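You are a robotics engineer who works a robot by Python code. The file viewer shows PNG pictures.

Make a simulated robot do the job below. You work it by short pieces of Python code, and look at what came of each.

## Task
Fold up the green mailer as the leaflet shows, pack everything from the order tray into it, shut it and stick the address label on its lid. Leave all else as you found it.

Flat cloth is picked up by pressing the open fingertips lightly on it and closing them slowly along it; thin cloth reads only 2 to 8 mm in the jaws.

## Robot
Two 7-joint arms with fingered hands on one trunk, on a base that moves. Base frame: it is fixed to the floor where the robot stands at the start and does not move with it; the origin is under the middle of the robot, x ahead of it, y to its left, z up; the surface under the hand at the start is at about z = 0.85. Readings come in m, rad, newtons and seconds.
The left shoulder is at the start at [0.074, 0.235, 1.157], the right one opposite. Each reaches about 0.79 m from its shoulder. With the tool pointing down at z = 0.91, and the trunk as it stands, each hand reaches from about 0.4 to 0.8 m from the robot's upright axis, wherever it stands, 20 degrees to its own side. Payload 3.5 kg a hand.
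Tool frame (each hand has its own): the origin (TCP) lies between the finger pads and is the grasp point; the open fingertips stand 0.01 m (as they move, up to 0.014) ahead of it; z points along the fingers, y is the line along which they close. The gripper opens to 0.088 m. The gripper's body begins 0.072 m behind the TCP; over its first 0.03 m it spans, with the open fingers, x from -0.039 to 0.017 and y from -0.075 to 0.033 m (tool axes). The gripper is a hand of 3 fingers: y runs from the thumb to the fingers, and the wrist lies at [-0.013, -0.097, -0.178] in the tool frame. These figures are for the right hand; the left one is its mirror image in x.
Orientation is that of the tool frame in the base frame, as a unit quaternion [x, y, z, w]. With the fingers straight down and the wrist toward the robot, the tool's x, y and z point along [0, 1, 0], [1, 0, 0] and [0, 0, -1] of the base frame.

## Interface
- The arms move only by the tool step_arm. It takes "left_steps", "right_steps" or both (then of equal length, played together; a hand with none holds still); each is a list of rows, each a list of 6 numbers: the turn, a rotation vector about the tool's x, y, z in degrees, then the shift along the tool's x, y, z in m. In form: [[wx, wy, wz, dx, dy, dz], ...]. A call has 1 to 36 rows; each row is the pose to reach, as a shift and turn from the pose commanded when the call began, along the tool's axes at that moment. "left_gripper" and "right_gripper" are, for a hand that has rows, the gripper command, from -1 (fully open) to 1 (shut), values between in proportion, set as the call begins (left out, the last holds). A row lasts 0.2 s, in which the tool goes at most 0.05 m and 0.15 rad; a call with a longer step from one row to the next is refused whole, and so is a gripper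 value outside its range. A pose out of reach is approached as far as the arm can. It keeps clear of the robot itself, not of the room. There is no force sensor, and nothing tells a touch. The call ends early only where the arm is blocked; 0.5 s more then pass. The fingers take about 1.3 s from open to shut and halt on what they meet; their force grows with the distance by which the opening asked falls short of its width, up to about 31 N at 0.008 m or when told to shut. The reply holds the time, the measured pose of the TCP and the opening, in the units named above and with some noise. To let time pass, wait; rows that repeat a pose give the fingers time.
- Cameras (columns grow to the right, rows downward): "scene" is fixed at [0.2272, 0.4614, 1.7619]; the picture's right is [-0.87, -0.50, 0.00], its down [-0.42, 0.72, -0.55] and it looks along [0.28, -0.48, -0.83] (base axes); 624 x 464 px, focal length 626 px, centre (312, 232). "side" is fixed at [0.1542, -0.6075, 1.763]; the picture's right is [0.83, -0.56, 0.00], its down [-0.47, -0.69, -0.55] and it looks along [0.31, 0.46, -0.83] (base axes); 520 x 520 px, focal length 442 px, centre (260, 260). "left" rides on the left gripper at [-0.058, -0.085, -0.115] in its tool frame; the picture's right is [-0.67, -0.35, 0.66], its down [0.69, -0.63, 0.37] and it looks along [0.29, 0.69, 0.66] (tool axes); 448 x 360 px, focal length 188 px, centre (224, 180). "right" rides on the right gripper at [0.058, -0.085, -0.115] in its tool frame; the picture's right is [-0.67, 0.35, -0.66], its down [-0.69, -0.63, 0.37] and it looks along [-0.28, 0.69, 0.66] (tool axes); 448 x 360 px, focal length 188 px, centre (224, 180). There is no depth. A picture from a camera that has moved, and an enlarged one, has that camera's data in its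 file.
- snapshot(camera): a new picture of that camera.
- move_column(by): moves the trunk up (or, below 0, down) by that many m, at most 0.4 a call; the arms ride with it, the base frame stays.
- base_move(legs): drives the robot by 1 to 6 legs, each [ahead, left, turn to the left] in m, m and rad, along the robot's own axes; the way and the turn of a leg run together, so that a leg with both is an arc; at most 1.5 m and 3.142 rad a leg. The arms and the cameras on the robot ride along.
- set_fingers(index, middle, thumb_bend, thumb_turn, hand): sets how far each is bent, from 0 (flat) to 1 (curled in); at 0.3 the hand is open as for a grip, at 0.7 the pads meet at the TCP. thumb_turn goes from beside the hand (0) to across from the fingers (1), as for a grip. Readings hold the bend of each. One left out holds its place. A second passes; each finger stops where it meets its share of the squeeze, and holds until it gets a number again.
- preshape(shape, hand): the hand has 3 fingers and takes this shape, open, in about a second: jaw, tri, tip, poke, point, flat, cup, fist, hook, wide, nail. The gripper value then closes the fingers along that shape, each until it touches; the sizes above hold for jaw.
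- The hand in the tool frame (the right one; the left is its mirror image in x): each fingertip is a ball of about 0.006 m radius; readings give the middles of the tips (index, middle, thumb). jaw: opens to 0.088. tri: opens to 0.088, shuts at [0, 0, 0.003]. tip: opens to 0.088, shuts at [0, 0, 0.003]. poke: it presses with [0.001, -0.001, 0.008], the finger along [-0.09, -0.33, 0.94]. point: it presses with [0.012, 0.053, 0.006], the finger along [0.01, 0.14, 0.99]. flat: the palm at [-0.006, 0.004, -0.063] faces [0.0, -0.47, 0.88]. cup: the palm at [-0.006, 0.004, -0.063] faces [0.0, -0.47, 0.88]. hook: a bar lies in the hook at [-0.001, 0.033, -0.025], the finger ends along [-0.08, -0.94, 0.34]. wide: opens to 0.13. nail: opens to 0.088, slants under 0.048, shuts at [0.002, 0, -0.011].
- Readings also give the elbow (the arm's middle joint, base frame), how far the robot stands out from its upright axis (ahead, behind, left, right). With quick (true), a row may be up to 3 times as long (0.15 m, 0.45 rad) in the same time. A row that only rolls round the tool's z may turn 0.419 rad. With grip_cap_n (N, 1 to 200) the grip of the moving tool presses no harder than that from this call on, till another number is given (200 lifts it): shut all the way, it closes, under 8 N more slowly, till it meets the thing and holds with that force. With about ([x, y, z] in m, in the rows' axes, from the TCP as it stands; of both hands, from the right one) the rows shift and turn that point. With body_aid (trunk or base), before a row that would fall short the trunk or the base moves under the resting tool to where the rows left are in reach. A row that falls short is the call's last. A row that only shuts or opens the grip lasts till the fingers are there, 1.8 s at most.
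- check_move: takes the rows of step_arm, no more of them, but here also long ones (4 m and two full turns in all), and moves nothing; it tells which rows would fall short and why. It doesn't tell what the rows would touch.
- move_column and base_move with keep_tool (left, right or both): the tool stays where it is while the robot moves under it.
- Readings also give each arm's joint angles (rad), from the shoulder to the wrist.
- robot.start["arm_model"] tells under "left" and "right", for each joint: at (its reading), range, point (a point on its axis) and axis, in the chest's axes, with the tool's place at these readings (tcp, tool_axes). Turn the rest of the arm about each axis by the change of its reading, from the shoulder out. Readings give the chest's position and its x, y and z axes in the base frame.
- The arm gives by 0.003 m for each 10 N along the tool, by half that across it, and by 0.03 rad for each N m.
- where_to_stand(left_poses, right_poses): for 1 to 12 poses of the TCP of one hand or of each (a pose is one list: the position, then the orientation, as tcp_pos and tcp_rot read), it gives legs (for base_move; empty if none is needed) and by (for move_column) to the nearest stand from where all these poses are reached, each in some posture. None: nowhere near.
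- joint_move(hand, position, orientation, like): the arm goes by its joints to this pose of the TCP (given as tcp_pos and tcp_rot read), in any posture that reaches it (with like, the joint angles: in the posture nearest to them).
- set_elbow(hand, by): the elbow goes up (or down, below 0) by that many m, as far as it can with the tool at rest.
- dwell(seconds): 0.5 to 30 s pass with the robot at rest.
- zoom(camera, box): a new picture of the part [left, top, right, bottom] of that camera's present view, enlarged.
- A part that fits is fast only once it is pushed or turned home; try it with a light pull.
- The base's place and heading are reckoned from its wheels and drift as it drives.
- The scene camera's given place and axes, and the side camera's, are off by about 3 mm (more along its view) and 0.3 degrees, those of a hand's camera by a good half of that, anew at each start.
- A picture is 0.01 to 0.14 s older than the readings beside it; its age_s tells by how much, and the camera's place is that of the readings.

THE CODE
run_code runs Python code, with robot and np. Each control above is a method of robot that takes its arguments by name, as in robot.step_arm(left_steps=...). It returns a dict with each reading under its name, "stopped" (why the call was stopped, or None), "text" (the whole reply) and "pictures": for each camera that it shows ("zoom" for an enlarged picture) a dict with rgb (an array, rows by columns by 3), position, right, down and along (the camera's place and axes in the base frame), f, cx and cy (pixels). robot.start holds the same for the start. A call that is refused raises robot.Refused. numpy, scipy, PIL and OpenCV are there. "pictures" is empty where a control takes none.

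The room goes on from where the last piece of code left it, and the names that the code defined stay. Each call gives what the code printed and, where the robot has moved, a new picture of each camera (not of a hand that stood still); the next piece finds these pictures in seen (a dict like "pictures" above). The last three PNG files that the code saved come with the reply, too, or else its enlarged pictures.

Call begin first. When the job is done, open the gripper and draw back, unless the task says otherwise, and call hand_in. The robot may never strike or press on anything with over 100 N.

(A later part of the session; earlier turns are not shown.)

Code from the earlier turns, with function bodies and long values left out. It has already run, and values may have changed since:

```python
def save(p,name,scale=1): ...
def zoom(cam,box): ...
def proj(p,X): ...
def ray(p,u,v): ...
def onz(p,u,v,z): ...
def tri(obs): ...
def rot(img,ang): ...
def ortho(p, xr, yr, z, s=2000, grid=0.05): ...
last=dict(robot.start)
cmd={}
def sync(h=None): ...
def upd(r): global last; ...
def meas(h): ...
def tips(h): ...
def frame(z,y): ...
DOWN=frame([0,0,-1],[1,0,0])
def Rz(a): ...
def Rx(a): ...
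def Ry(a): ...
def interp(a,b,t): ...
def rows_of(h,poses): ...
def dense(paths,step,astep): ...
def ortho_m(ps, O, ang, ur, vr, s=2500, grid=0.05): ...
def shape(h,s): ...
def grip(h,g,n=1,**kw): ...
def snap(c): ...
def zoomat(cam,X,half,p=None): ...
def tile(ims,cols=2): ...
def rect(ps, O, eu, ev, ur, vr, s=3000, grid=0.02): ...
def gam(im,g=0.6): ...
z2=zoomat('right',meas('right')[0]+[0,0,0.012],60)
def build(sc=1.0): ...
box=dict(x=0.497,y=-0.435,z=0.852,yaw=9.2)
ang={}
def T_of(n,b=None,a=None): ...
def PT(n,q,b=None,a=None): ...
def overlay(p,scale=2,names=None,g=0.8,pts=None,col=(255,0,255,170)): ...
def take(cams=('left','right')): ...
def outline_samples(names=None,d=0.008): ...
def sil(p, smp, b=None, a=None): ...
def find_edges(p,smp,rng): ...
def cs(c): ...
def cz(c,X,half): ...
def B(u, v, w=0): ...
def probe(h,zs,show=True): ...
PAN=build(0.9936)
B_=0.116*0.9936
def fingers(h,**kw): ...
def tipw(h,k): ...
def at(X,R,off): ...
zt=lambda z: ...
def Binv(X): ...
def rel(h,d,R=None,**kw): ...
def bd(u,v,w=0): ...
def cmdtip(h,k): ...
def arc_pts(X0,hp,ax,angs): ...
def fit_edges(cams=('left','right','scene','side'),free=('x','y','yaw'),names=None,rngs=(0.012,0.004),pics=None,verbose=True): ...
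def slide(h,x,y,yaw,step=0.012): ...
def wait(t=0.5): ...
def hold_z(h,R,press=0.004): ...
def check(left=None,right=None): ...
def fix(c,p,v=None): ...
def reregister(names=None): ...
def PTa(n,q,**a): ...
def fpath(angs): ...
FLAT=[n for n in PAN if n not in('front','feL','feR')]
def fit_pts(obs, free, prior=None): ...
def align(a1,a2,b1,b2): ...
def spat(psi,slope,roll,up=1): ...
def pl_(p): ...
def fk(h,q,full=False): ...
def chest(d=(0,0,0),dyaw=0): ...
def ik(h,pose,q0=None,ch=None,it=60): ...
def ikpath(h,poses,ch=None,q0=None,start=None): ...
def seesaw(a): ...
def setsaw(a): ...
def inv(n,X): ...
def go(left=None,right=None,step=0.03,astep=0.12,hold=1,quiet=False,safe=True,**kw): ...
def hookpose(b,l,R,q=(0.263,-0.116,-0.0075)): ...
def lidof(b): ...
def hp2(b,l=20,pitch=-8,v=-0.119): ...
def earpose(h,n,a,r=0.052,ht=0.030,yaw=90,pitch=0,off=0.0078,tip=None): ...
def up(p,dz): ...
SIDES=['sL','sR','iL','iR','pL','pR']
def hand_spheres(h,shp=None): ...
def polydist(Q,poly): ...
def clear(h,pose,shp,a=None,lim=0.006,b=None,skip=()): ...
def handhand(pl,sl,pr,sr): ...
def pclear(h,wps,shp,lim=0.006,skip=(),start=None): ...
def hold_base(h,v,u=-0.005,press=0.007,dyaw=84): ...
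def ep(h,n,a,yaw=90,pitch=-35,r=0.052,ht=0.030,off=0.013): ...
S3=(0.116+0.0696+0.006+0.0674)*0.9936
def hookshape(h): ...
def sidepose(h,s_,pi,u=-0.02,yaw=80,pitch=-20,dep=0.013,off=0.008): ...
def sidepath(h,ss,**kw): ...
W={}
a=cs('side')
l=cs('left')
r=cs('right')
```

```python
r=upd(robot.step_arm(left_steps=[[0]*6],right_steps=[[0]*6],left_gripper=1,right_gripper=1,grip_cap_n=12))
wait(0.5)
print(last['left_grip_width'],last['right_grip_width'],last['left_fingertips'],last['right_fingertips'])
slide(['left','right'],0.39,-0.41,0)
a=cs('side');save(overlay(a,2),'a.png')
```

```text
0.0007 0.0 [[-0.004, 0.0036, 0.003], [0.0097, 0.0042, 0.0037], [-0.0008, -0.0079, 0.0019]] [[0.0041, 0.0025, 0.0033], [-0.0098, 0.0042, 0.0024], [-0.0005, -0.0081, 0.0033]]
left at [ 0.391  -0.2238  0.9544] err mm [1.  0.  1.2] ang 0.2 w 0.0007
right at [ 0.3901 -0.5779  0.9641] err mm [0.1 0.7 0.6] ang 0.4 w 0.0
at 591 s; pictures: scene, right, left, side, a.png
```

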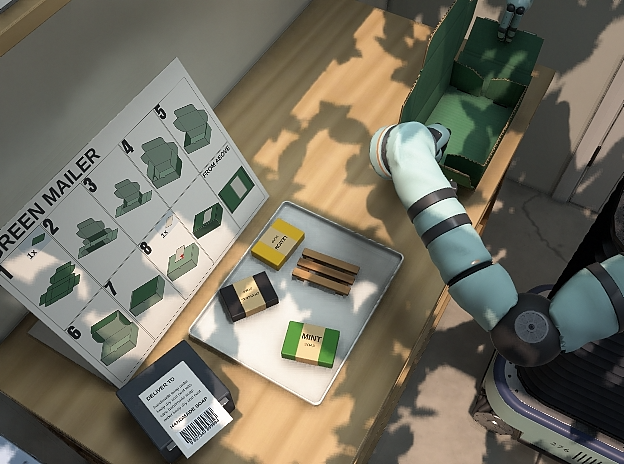

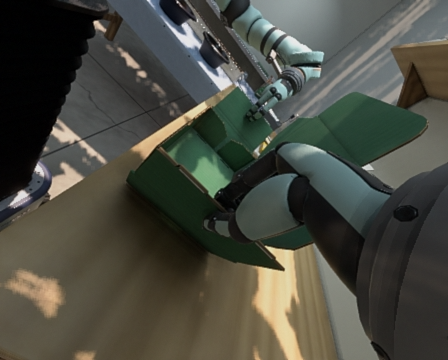

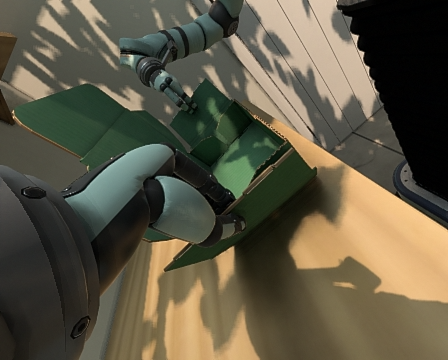

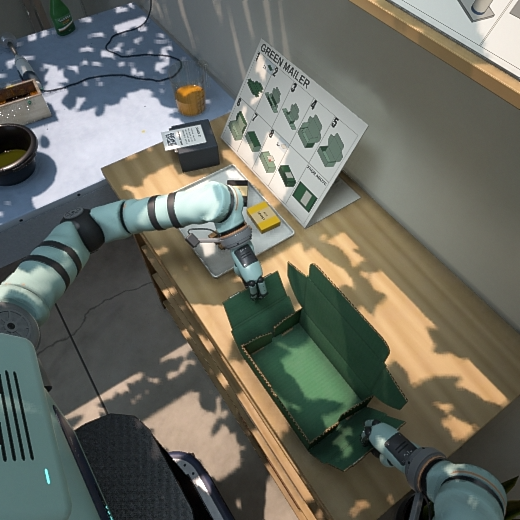

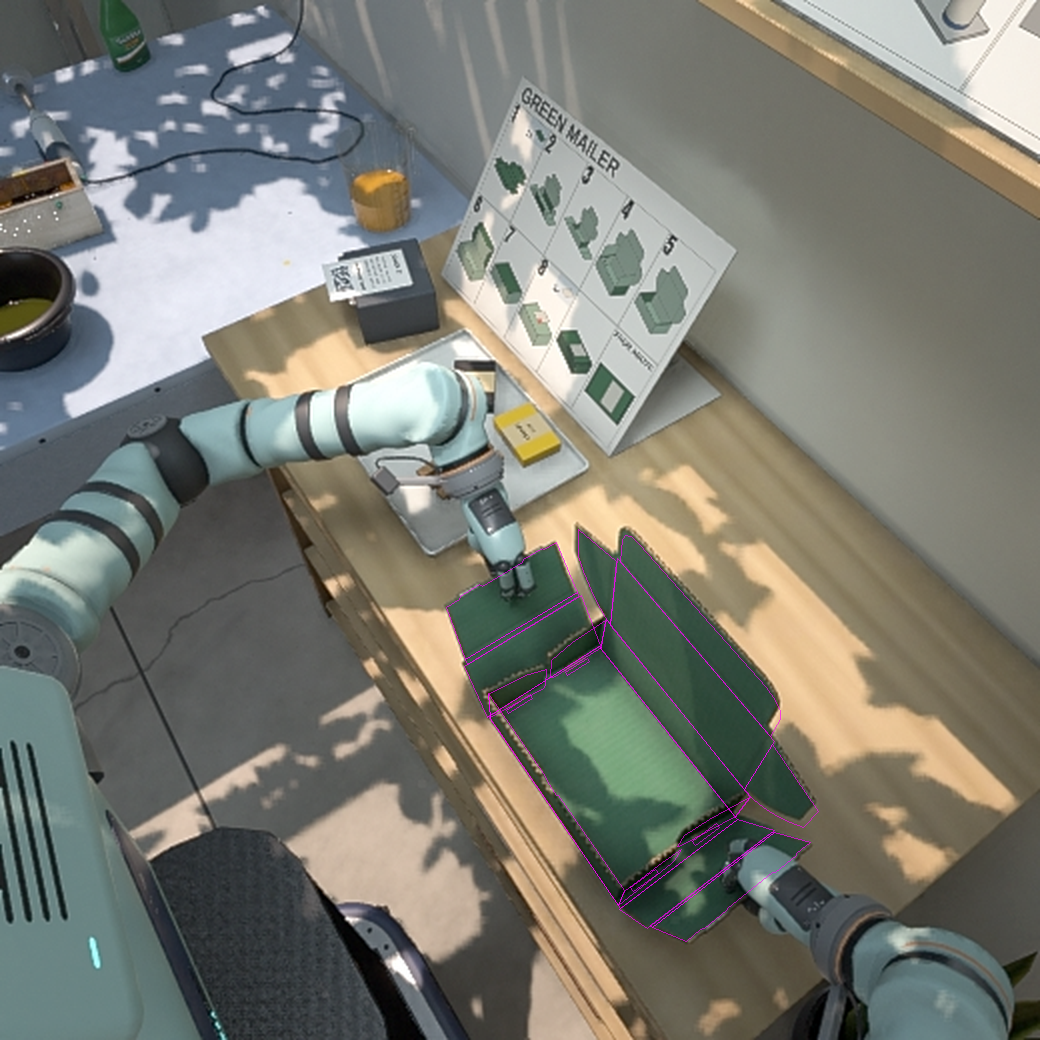

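```python
r=upd(robot.step_arm(left_steps=[[0]*6],right_steps=[[0]*6],left_gripper=0,right_gripper=0,grip_cap_n=200))
wait(0.7)
go(**{h:(cmd[h][0]-cmd[h][1].apply([0,0,0.07]),None) for h in ('left','right')})
print(FLAT,SIDES)
```

```text
left at [ 0.3901 -0.2098  1.022 ] err mm [ 0.1 -0.5  0.3] ang 0.1 w 0.0438
right at [ 0.3899 -0.5938  1.033 ] err mm [-0.1 -0.7  1.1] ang 0.3 w 0.0424
['base', 'back', 'lid', 'tuck', 'beL', 'dL', 'sL', 'pL', 'iL', 'slot0L', 'slot1L', 'beR', 'dR', 'sR', 'pR', 'iR', 'slot0R', 'slot1R'] ['sL', 'sR', 'iL', 'iR', 'pL', 'pR']
at 595 s; pictures: scene, right, left, side
```

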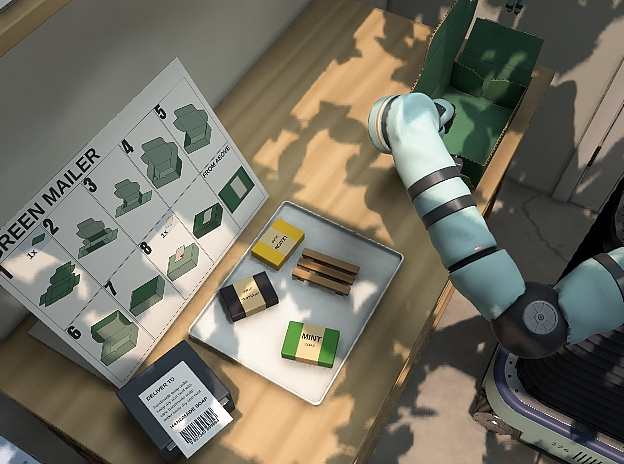

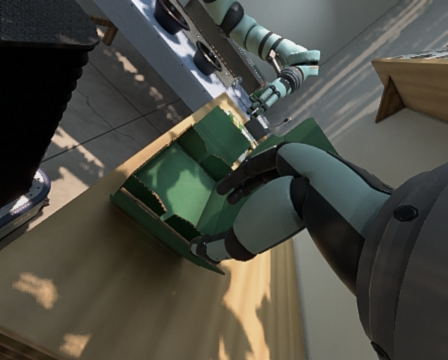

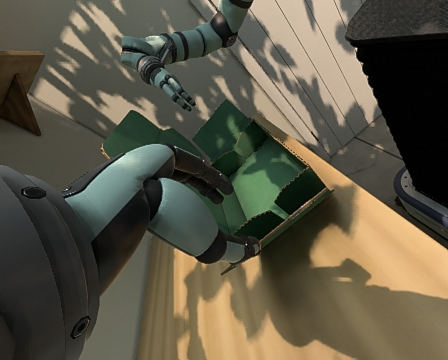

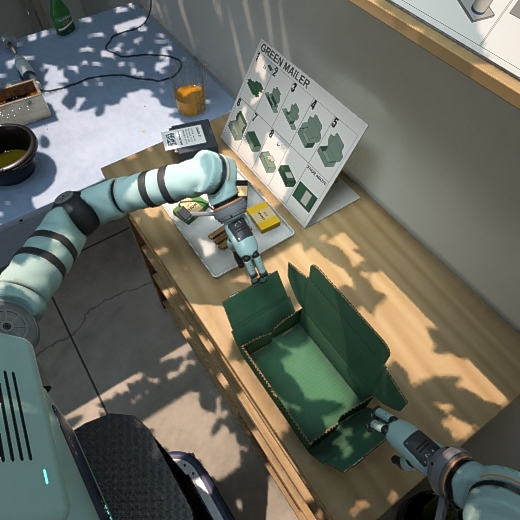

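```python
ALL=[n for n in PAN if not n.startswith('slot')]
pics=fit_edges(free=('x','y','yaw','sL','sR','lid'),names=['base','front','back','lid','tuck','dL','dR','sL','sR','pL','pR','iL','iR'],rngs=(0.008,0.004))
z1=cz('side',B(0,0,0.05),0.22)
save(overlay(z1,1),'a.png'); save(tile([overlay(pics[0],1.6),overlay(pics[1],1.6)]),'b.png')
z2=cz('scene',B(0,0,0.05),0.2);save(overlay(z2,1),'c.png')
print(z1['rgb'].shape)
```

```text
{'x': 0.3908, 'y': -0.4058, 'z': 0.8515, 'yaw': -0.0065, 'pitch': 0.0} {'front': 90, 'back': 89.5, 'lid': 3.6, 'feR': 91, 'beR': 98, 'feL': 94, 'beL': 90, 'sL': 53.5, 'pL': 2, 'iL': 2, 'sR': 60.1, 'pR': 2, 'iR': 2} med 1.14 [30, 31, 14, 80]
Traceback (most recent call last):
  File "code89", line 3, in <module>
    z1=cz('side',B(0,0,0.05),0.22)
  File "code18", line 4, in cz
    p=cs(c);return fix(c,zoomat(c,X,half,p))
                         ~~~~~~^^^^^^^^^^^^
  File "code11", line 14, in zoomat
    return zoom(cam,[u-hx,v-half,u+hx,v+half])
  File "code2", line 4, in zoom
    return robot.zoom(camera=cam,box=[int(b) for b in box])['pictures']['zoom']
           ~~~~~~~~~~^^^^^^^^^^^^^^^^^^^^^^^^^^^^^^^^^^^^^^
Refused: the box must be [left, top, right, bottom]
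at 595 s; pictures: none, as the robot has not moved
```

```python
z1=cz('side',B(0,0,0.05),110)
save(overlay(z1,2),'a.png'); save(tile([overlay(pics[0],1.6),overlay(pics[1],1.6)]),'b.png')
z2=cz('scene',B(0,0,0.05),90);save(overlay(z2,2),'c.png')
print(z1['rgb'].shape)
```

```text
(520, 520, 3)
at 595 s; pictures: a.png, b.png, c.png
```

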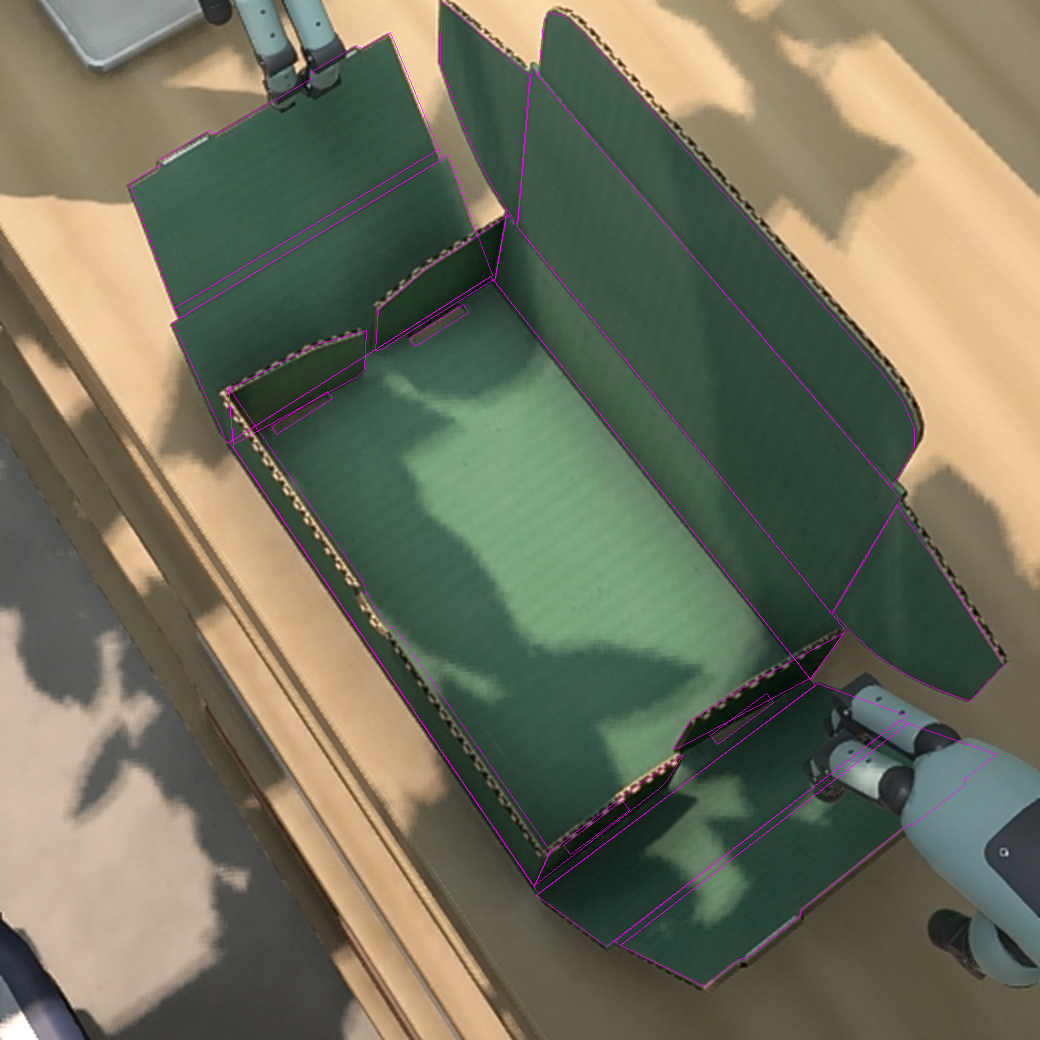

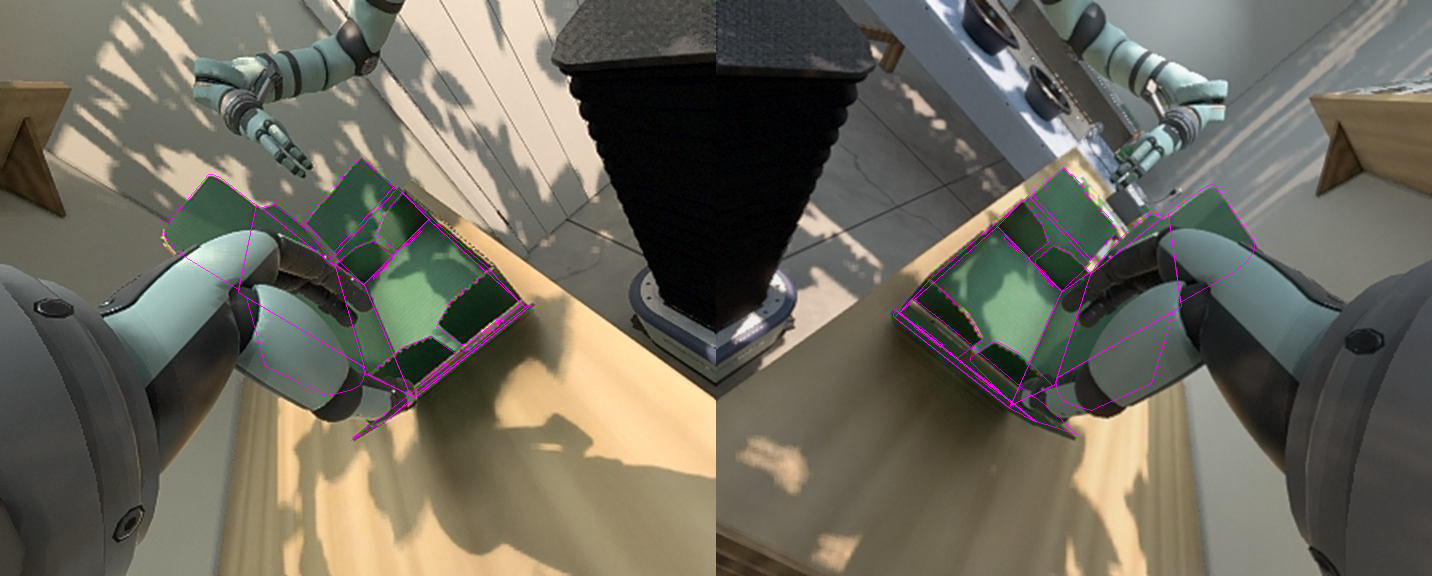

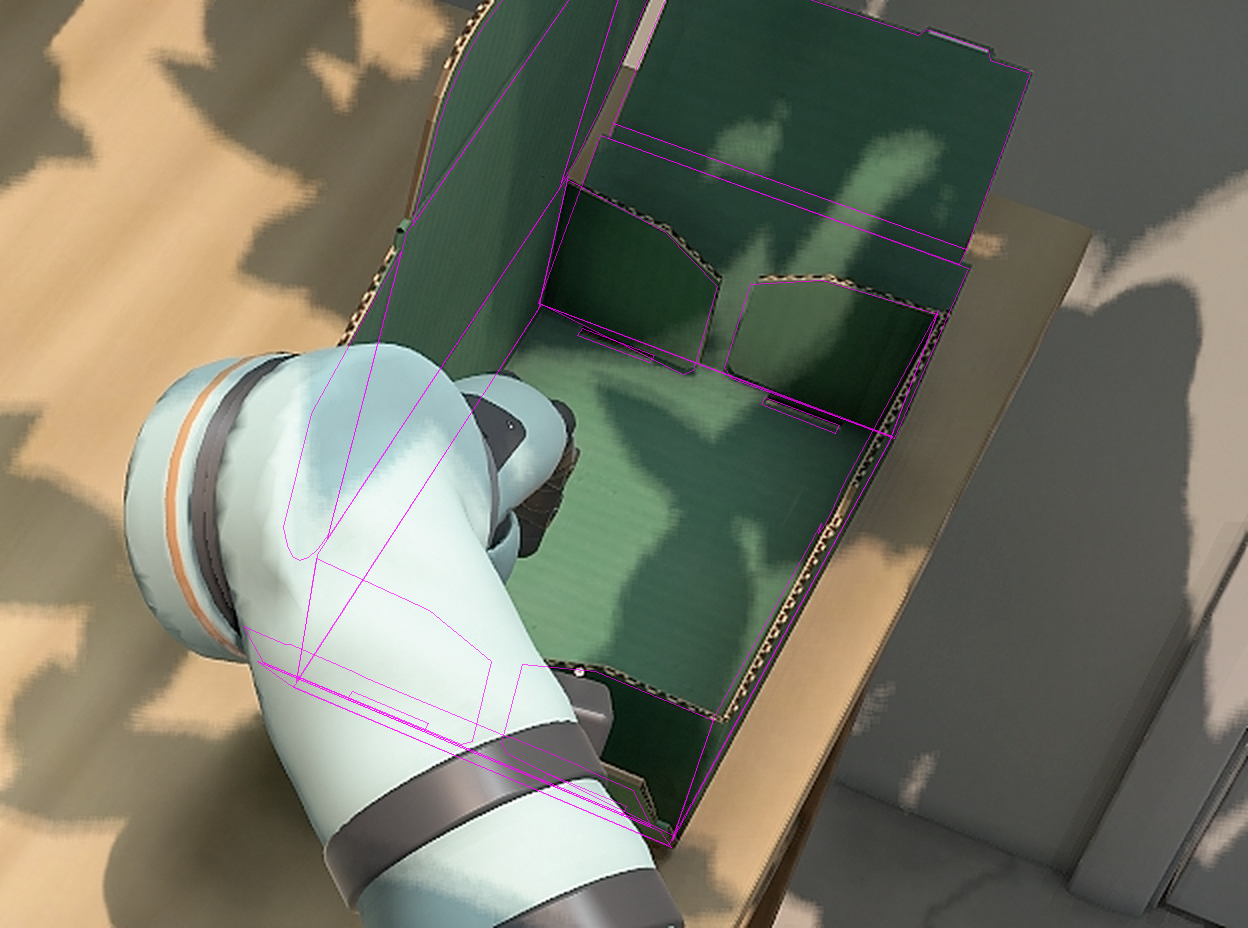

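```python
ang['front']=88
print(last['right_fingertips'],last['left_fingertips'])
def jaw_tips(g):
    # tip centre y (fingers, thumb) and z for gripper value g
    half=(0.0125+0.0875*(1-g)/2)/2
    z=0.003+0.0045*(1-g*g)-0.0015*(1-g)/2
    return half,z
def g_of(sp): return 1-2*(sp-0.0125)/0.0875
def roll_pts(th,phi,r):
    al=min(phi/2+max(0,phi-62)/2,92) if phi<178 else 90
    al=min(al,phi)
    c=lambda a:np.array([np.cos(np.radians(a)),np.sin(np.radians(a))])
    P1=np.array([B_,0])+0.0691*c(th);P2=P1+0.006*c(th+al)
    d=c(th+phi);n=np.array([d[1],-d[0]])
    return P2+r*d+0.0075*n,al
def roll_pose(h,F,pitch,g,u=-0.004):
    s=1 if h=='left' else -1
    R=Rz(box['yaw']-s*90)*Ry(pitch)*DOWN
    half,z=jaw_tips(g)
    return (B(u,s*F[0],F[1])-R.apply([0,half,z]),R)
def roll_ang(h,th,phi,al):
    k='L' if h=='left' else 'R'
    return {'s'+k:th,'p'+k:al,'i'+k:phi-al}
def thumb_oh(h,pose,g):
    half,z=jaw_tips(g);q=Binv(pose[0]+pose[1].apply([0,-half,z]));return np.array([abs(q[1]),q[2]])
h='right'
for th,phi in ((60,4),(70,25),(80,30),(90,35),(90,50),(90,65),(90,80),(90,90)):
    F,al=roll_pts(th,phi,0.045)
    for pitch in (-40,-50):
        P=roll_pose(h,F,pitch,-0.4)
        print(th,phi,pitch,np.round(F*1000),'thumb',np.round(thumb_oh(h,P,-0.4)*1000),clear(h,P,0.0616,roll_ang(h,th,phi,al),lim=0.004))
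```

```text
[[0.0051, 0.0276, 0.0027], [-0.0093, 0.0282, 0.0039], [-0.0003, -0.029, 0.0031]] [[-0.0052, 0.0284, 0.0042], [0.0085, 0.0278, 0.0028], [0.0, -0.0296, 0.0033]]
60 4 -40 [179. 102.] thumb [236.  55.] indextip-iR:2 middle-iR:-1 middletip-iR:2
60 4 -50 [179. 102.] thumb [226.  46.] indextip-iR:3 middle-iR:1 middletip-iR:2
70 25 -40 [143. 116.] thumb [200.  69.] indextip-iR:3 middletip-iR:2
70 25 -50 [143. 116.] thumb [191.  60.] indextip-iR:4 middletip-iR:3
80 30 -40 [118. 119.] thumb [175.  71.] indextip-iR:4 middletip-iR:3
80 30 -50 [118. 119.] thumb [166.  62.] indextip-iR:3 middletip-iR:3
90 35 -40 [ 94. 116.] thumb [150.  69.] indextip-iR:3 middletip-iR:3
90 35 -50 [ 94. 116.] thumb [141.  59.] indextip-iR:3 middletip-iR:2
90 50 -40 [ 83. 109.] thumb [140.  62.] indextip-iR:3 middletip-iR:2
90 50 -50 [ 83. 109.] thumb [130.  53.] indextip-iR:3 middletip-iR:2
90 65 -40 [ 74. 100.] thumb [131.  52.] indextip-iR:3 middletip-iR:2
90 65 -50 [ 74. 100.] thumb [122.  43.] thumbtip-sR:2 indextip-iR:2 middletip-iR:2
90 80 -40 [68. 88.] thumb [124.  41.] thumbtip-sR:4 indextip-iR:2 middletip-iR:2
90 80 -50 [68. 88.] thumb [115.  32.] thumbtip-feR:-0 thumb-sR:0 thumbtip-sR:-5 indextip-iR:1 middletip-iR:1
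90 90 -40 [65. 80.] thumb [122.  32.] thumbtip-sR:1 indextip-iR:1 middletip-iR:1
90 90 -50 [65. 80.] thumb [113.  23.] thumb-feR:2 thumbtip-feR:-3 thumb-sR:-2 thumbtip-sR:-7 indextip-iR:1 middletip-iR:1
at 595 s; pictures: none, as the robot has not moved
```

```python
def jaw_tips(g): return (0.0128+0.0875*(1-g)/2)/2,0.003
def g_of(sp): return 1-2*(sp-0.0128)/0.0875
print(last['left_shape'])
RH=Rz(box['yaw']-30)*DOWN
for u in (-0.005,0,0.005):
  for v in (0.04,0.05):
    P=(B(u,v,0.0075-0.011),RH)
    print(u,v,clear('left',P,'wide',lim=0.008,skip=('base',)))
PH=(B(0,0.045,-0.0035),RH)
def pinch_pose(h,th,phi,r,ht,inward=0.0,u=-0.004):
    F,al=roll_pts(th,phi,r);T=np.array([B_+0.0075-inward,ht])
    d=F-T;sp=np.hypot(*d);pitch=-np.degrees(np.arctan2(d[1],-d[0]));g=g_of(sp)
    return roll_pose(h,F,pitch,g,u),g,pitch,al
for phi,r,ht in ((80,.045,.040),(90,.045,.036),(105,.045,.034),(120,.045,.033),(135,.045,.032),(150,.045,.030),(165,.045,.029),(180,.045,.028)):
    P,g,pitch,al=pinch_pose('right',90,phi,r,ht)
    print(phi,'g %.2f pitch %.0f'%(g,pitch),clear('right',P,0.044*(1-g),roll_ang('right',90,phi,al),lim=0.004),'|',handhand(PH,'wide',P,0.044*(1-g)),'|',check(right=P))
print(check(left=[(up(PH[0],0.16),RH),PH]))
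```

```text
jaw
-0.005 0.04 thumb-front:5 thumbtip-front:-0 middle-back:6 middletip-back:5 thumbtip-table:4 indextip-table:4 middletip-table:3
-0.005 0.05 thumb-front:5 thumbtip-front:-0 middle-back:6 middletip-back:5 thumbtip-table:4 indextip-table:4 middletip-table:3
0 0.04 thumbtip-front:5 middle-back:1 middletip-back:0 thumbtip-table:4 indextip-table:4 middletip-table:3
0 0.05 thumbtip-front:5 middle-back:1 middletip-back:0 thumbtip-table:4 indextip-table:4 middletip-table:3
0.005 0.04 indextip-back:3 middle-back:-4 middletip-back:-5 thumbtip-table:4 indextip-table:4 middletip-table:3
0.005 0.05 indextip-back:3 middle-back:-4 middletip-back:-5 thumbtip-table:4 indextip-table:4 middletip-table:3
80 g -0.38 pitch -41 thumbtip-sR:0 indextip-iR:-1 middletip-iR:-1 | palm/middletip 81 mm | every row is in reach
90 g -0.36 pitch -37 thumbtip-sR:0 indextip-iR:-1 middletip-iR:-1 | palm/middletip 76 mm | every row is in reach
105 g -0.24 pitch -29 thumb-sR:4 thumbtip-sR:0 indextip-iR:-1 middletip-iR:-1 | palm/middletip 75 mm | every row is in reach
120 g -0.07 pitch -20 thumb-sR:3 thumbtip-sR:-0 indextip-iR:-2 middletip-iR:-2 | palm/middle 75 mm | every row is in reach
135 g 0.11 pitch -12 thumbtip-feR:4 thumb-sR:2 thumbtip-sR:-0 index-iR:4 indextip-iR:-2 middletip-iR:-2 | palm/middle 77 mm | every row is in reach
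150 g 0.32 pitch -5 thumbtip-feR:4 thumb-sR:2 thumbtip-sR:-1 index-iR:3 indextip-iR:-3 middletip-iR:-2 | palm/middle 78 mm | every row is in reach
165 g 0.55 pitch 3 thumbtip-feR:4 middletip-beR:2 thumb-sR:1 thumbtip-sR:-1 index-iR:2 indextip-iR:-3 middletip-iR:-3 | palm/middle 82 mm | every row is in reach
180 g 0.80 pitch 11 thumbtip-feR:4 index-feR:3 indextip-feR:-1 middle-beR:0 middletip-beR:-5 thenar-sR:4 thumb-sR:1 thumbtip-sR:-1 indextip-sR:3 middletip-sR:3 thenar-pR:4 index-iR:1 indextip-iR:-3 middletip-iR:-3 | palm/palm 83 mm | every row is in reach
Traceback (most recent call last):
  File "code92", line 17, in <module>
    print(check(left=[(up(PH[0],0.16),RH),PH]))
          ~~~~~^^^^^^^^^^^^^^^^^^^^^^^^^^^^^^^
  File "code32", line 5, in check
    r=robot.check_move(**{h+'_steps':rows_of(h,[(np.array(p,float),R) for p,R in v+[v[-1]]*(n-len(v))]) for h,v in paths.items()})
                                                 ~~~~~~~~^^^^^^^^^
ValueError: setting an array element with a sequence. The requested array has an inhomogeneous shape after 1 dimensions. The detected shape was (2,) + inhomogeneous part.
at 595 s; pictures: scene, side
```

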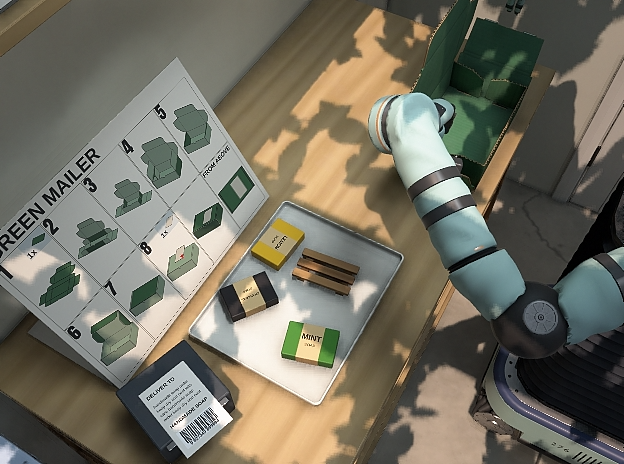

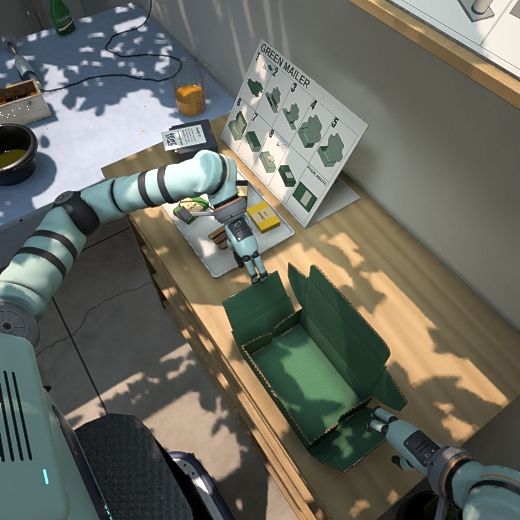

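```python
rel('left',[0,0,0.03],quiet=True)
shape('left','wide');grip('left',-0.72);wait(0.5)
RH=Rz(box['yaw']-35)*DOWN
W=[(B(-0.03,0.10,0.17),RH),(B(-0.008,0.045,0.11),RH),(B(-0.003,0.045,0.02),RH)]
if pclear('left',W,'wide',lim=0.0): go(left=W)
print(last['left_fingertips'],Binv(tips('left')[0]),Binv(tips('left')[1]),Binv(tips('left')[2]))
z1=cz('side',B(0,0,0.05),110);save(overlay(z1,2),'a.png')
```

```text
left wide [0.14, 0.17, 0.0, 1.0] [[-0.0055, 0.0692, -0.0122], [0.0091, 0.0686, -0.01], [0.0004, -0.0708, -0.0122]] 0.1286
left grip -0.72 [0.22, 0.22, 0.0, 1.0] [[-0.0051, 0.0601, -0.0038], [0.0091, 0.0622, -0.0036], [0.0, -0.0619, -0.0066]] 0.111
left path clear
left at [ 0.3892 -0.3614  0.8725] err mm [ 1.3 -0.6  1. ] ang 0.4 w 0.1116
[[-0.0047, 0.0616, -0.0061], [0.0092, 0.062, -0.0031], [0.0, -0.0619, -0.0066]] [0.0459 0.0049 0.0269] [0.0543 0.016  0.0239] [-0.0521  0.0802  0.0278]
at 603 s; pictures: scene, left, side, a.png
```

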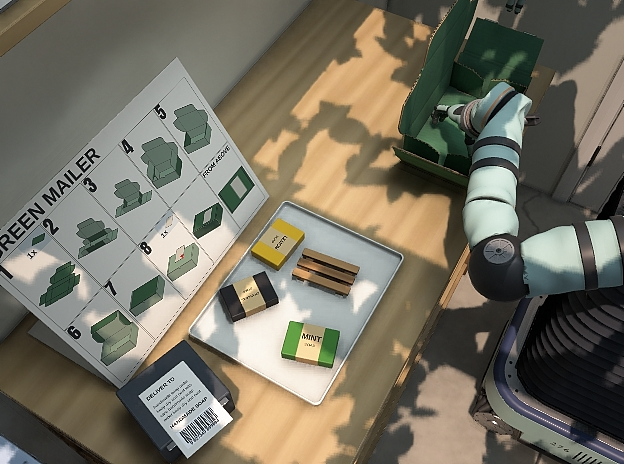

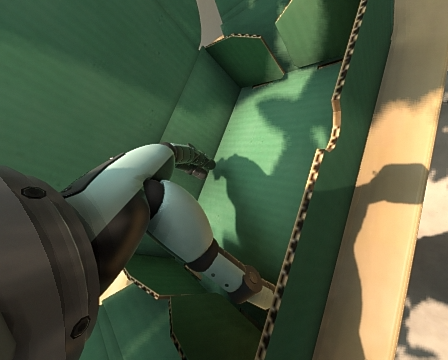

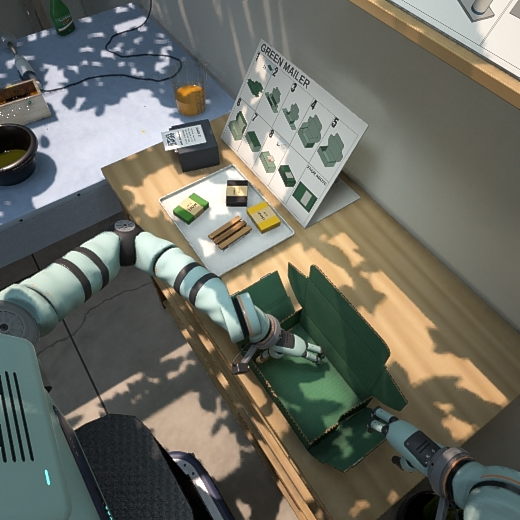

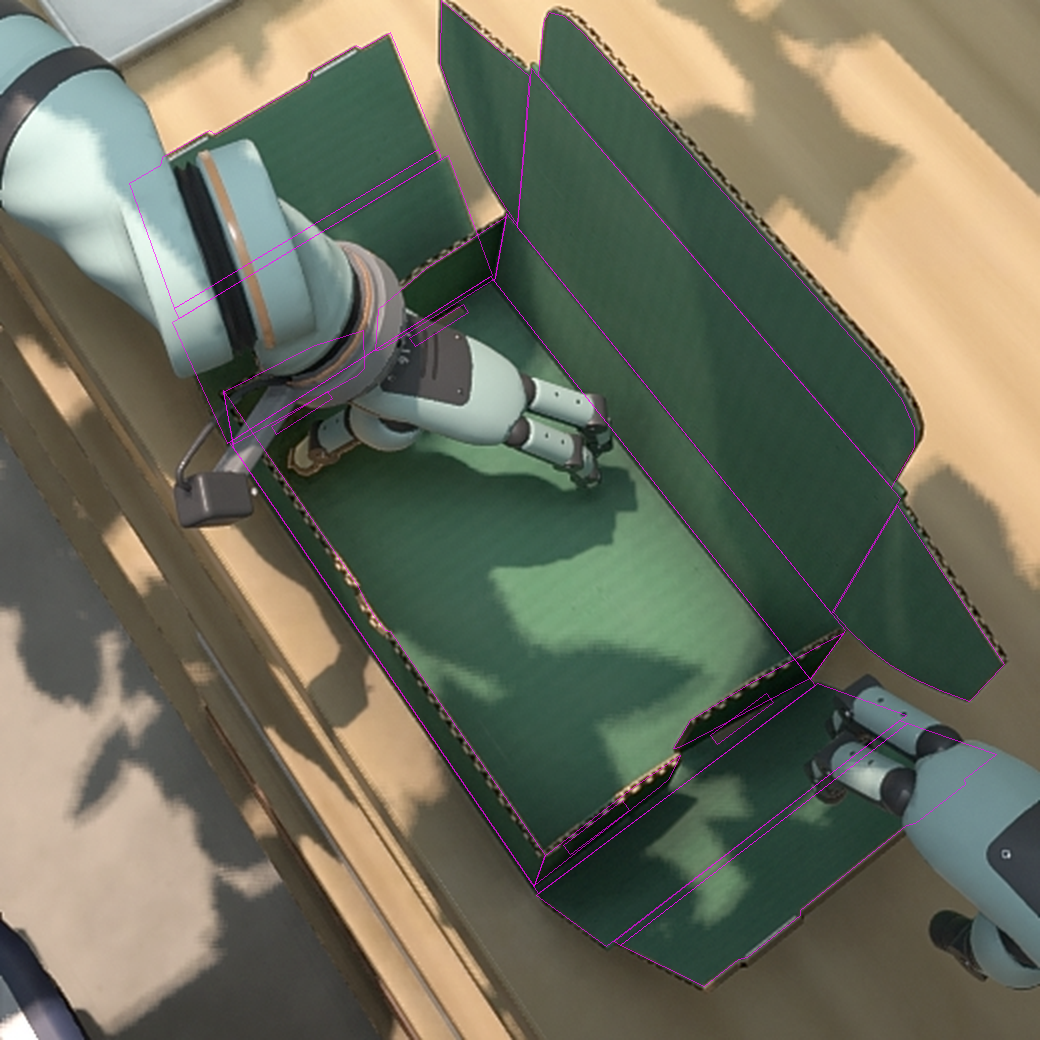

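```python
p=cmd['left'][0].copy();zc=p[2]-(0.0262-0.001-0.0075)
probe('left',[zc+0.003,zc-0.002,zc-0.0065])
h='right'
F,al=roll_pts(60,4,0.045)
grip('right',-0.4);wait(0.5)
P0=roll_pose(h,F+np.array([0.02,-0.002]),-35,-0.4)
W=[(P0[0]+[0,-0.02,0.10],P0[1]),(P0[0]+[0,-0.02,0.02],P0[1]),P0]
if pclear('right',W,0.0616,lim=0.003): go(right=W)
z1=cz('side',B(0,-0.12,0.05),110);save(overlay(z1,2),'a.png')
```

```text
cmd 0.8568 meas 0.8579 err [ 1.6 -0.6  1.1] tips z [0.8638 0.8608 0.8647] [ 0.0616  0.062  -0.0619] [0.22, 0.22, 0.0, 1.0]
cmd 0.8518 meas 0.8530 err [ 2.4 -1.   1.2] tips z [0.8595 0.8574 0.8592] [ 0.0616  0.0613 -0.0619] [0.22, 0.22, 0.0, 1.0]
cmd 0.8473 meas 0.8527 err [0.1 0.3 5.4] tips z [0.8596 0.8581 0.8583] [ 0.0616  0.0629 -0.0634] [0.22, 0.21, 0.0, 1.0]
right grip -0.4 [0.43, 0.43, 0.4, 0.99] [[0.0046, 0.0356, 0.0028], [-0.0094, 0.0364, 0.0038], [0.0004, -0.0385, 0.0029]] 0.064
right path clear
right at [ 0.3871 -0.6397  0.9329] err mm [ 0.3 -2.8 -0.1] ang 0.3 w 0.0641
at 608 s; pictures: scene, right, left, side, a.png
```

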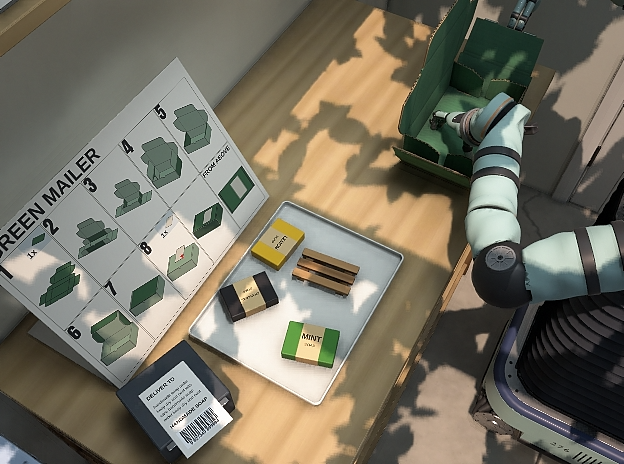

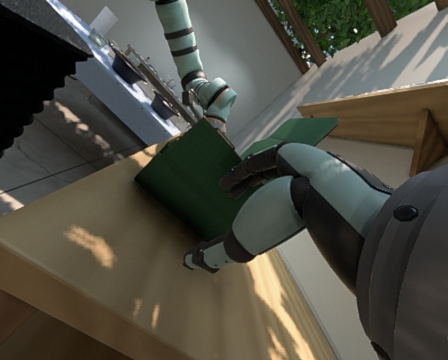

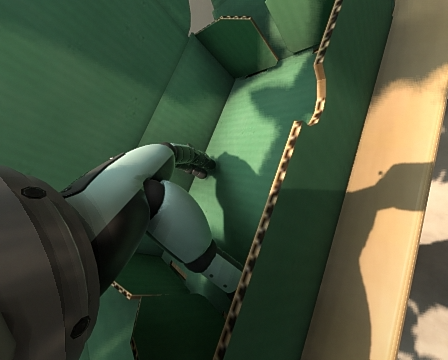

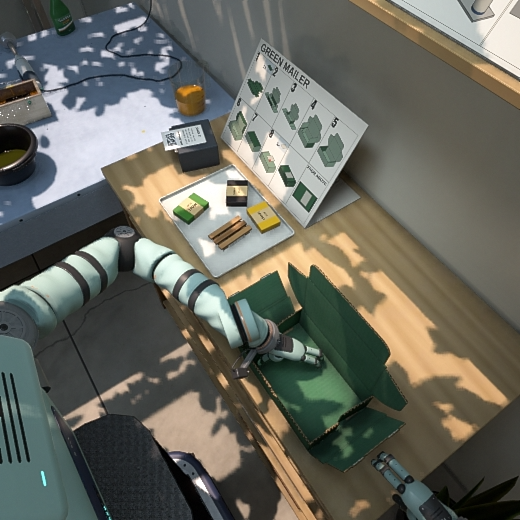

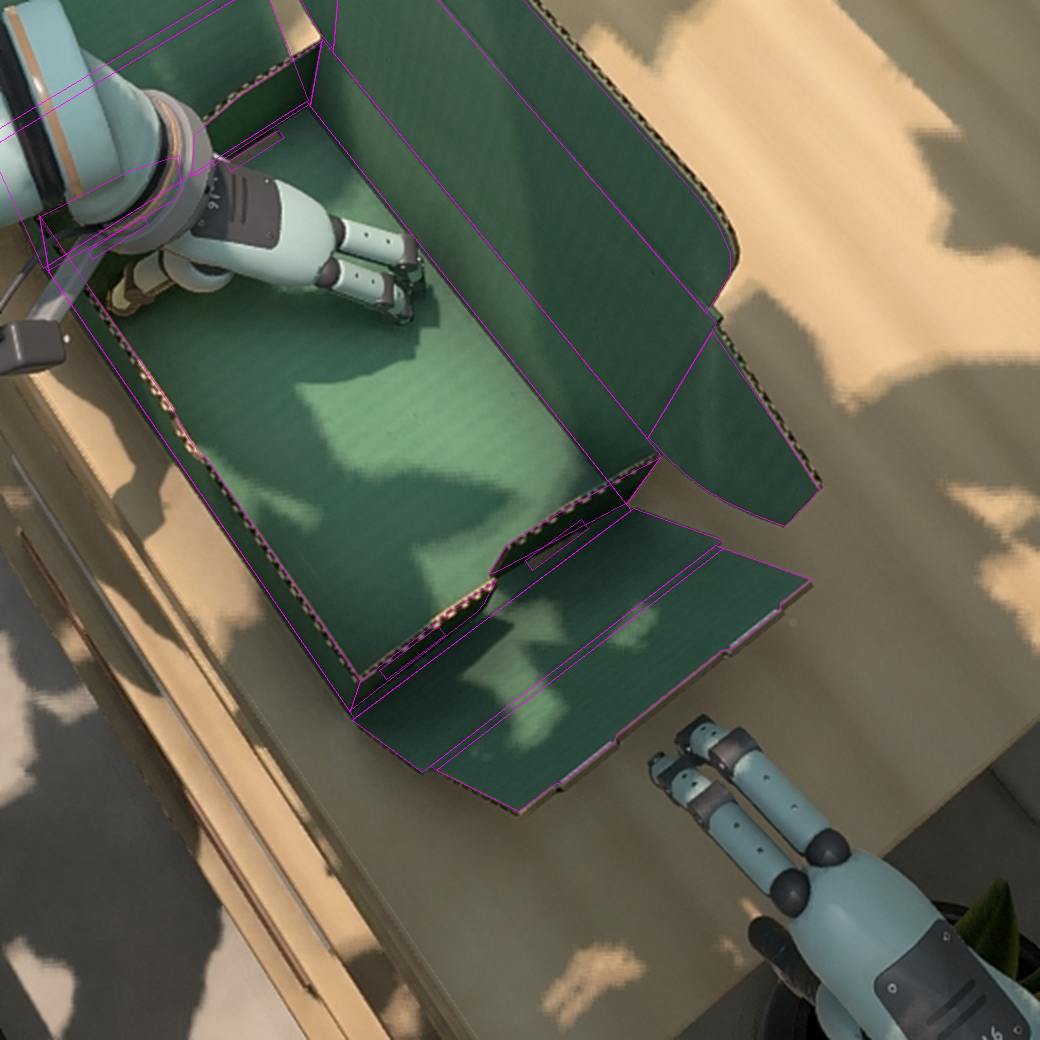

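```python
rel('left',[0,0,-0.002])
def rollinfo(h):
    T=np.array([Binv(t) for t in tips(h)]);print(h,'tips (u,v,w) mm',np.round(T*1000,1).tolist(),'tool',np.round(np.array(last[h+'_fingertips'])[:,1:]*1000,1).tolist())
W=[]
for th,phi,pitch in ((60,4,-45),(63,20,-45),(70,27,-45),(80,30,-43),(90,35,-40)):
    F,al=roll_pts(th,phi,0.048);W.append(roll_pose('right',F,pitch,-0.4))
go(right=W,step=0.01);rollinfo('right');print(F)
ang.update(roll_ang('right',90,35,17))
z1=cz('side',B(0,-0.1,0.07),70);save(overlay(z1,2),'a.png');l=cs('left');save(overlay(l,2.5),'b.png');z2=cz('scene',B(0,-0.1,0.06),70);save(overlay(z2,2),'c.png')
```

```text
left at [ 0.39   -0.362   0.8538] err mm [ 2.1 -1.2  8.5] ang 1.2 w 0.1118
right at [ 0.3854 -0.5303  0.9504] err mm [-1.4 -2.2  2. ] ang 0.3 w 0.0645
right tips (u,v,w) mm [[-10.3, -93.9, 118.9], [3.8, -93.9, 121.1], [-5.7, -152.1, 71.8]] tool [[36.3, 4.5], [37.7, 2.9], [-38.5, 2.9]]
[0.0921 0.1184]
at 612 s; pictures: scene, right, side, a.png, b.png, c.png
```

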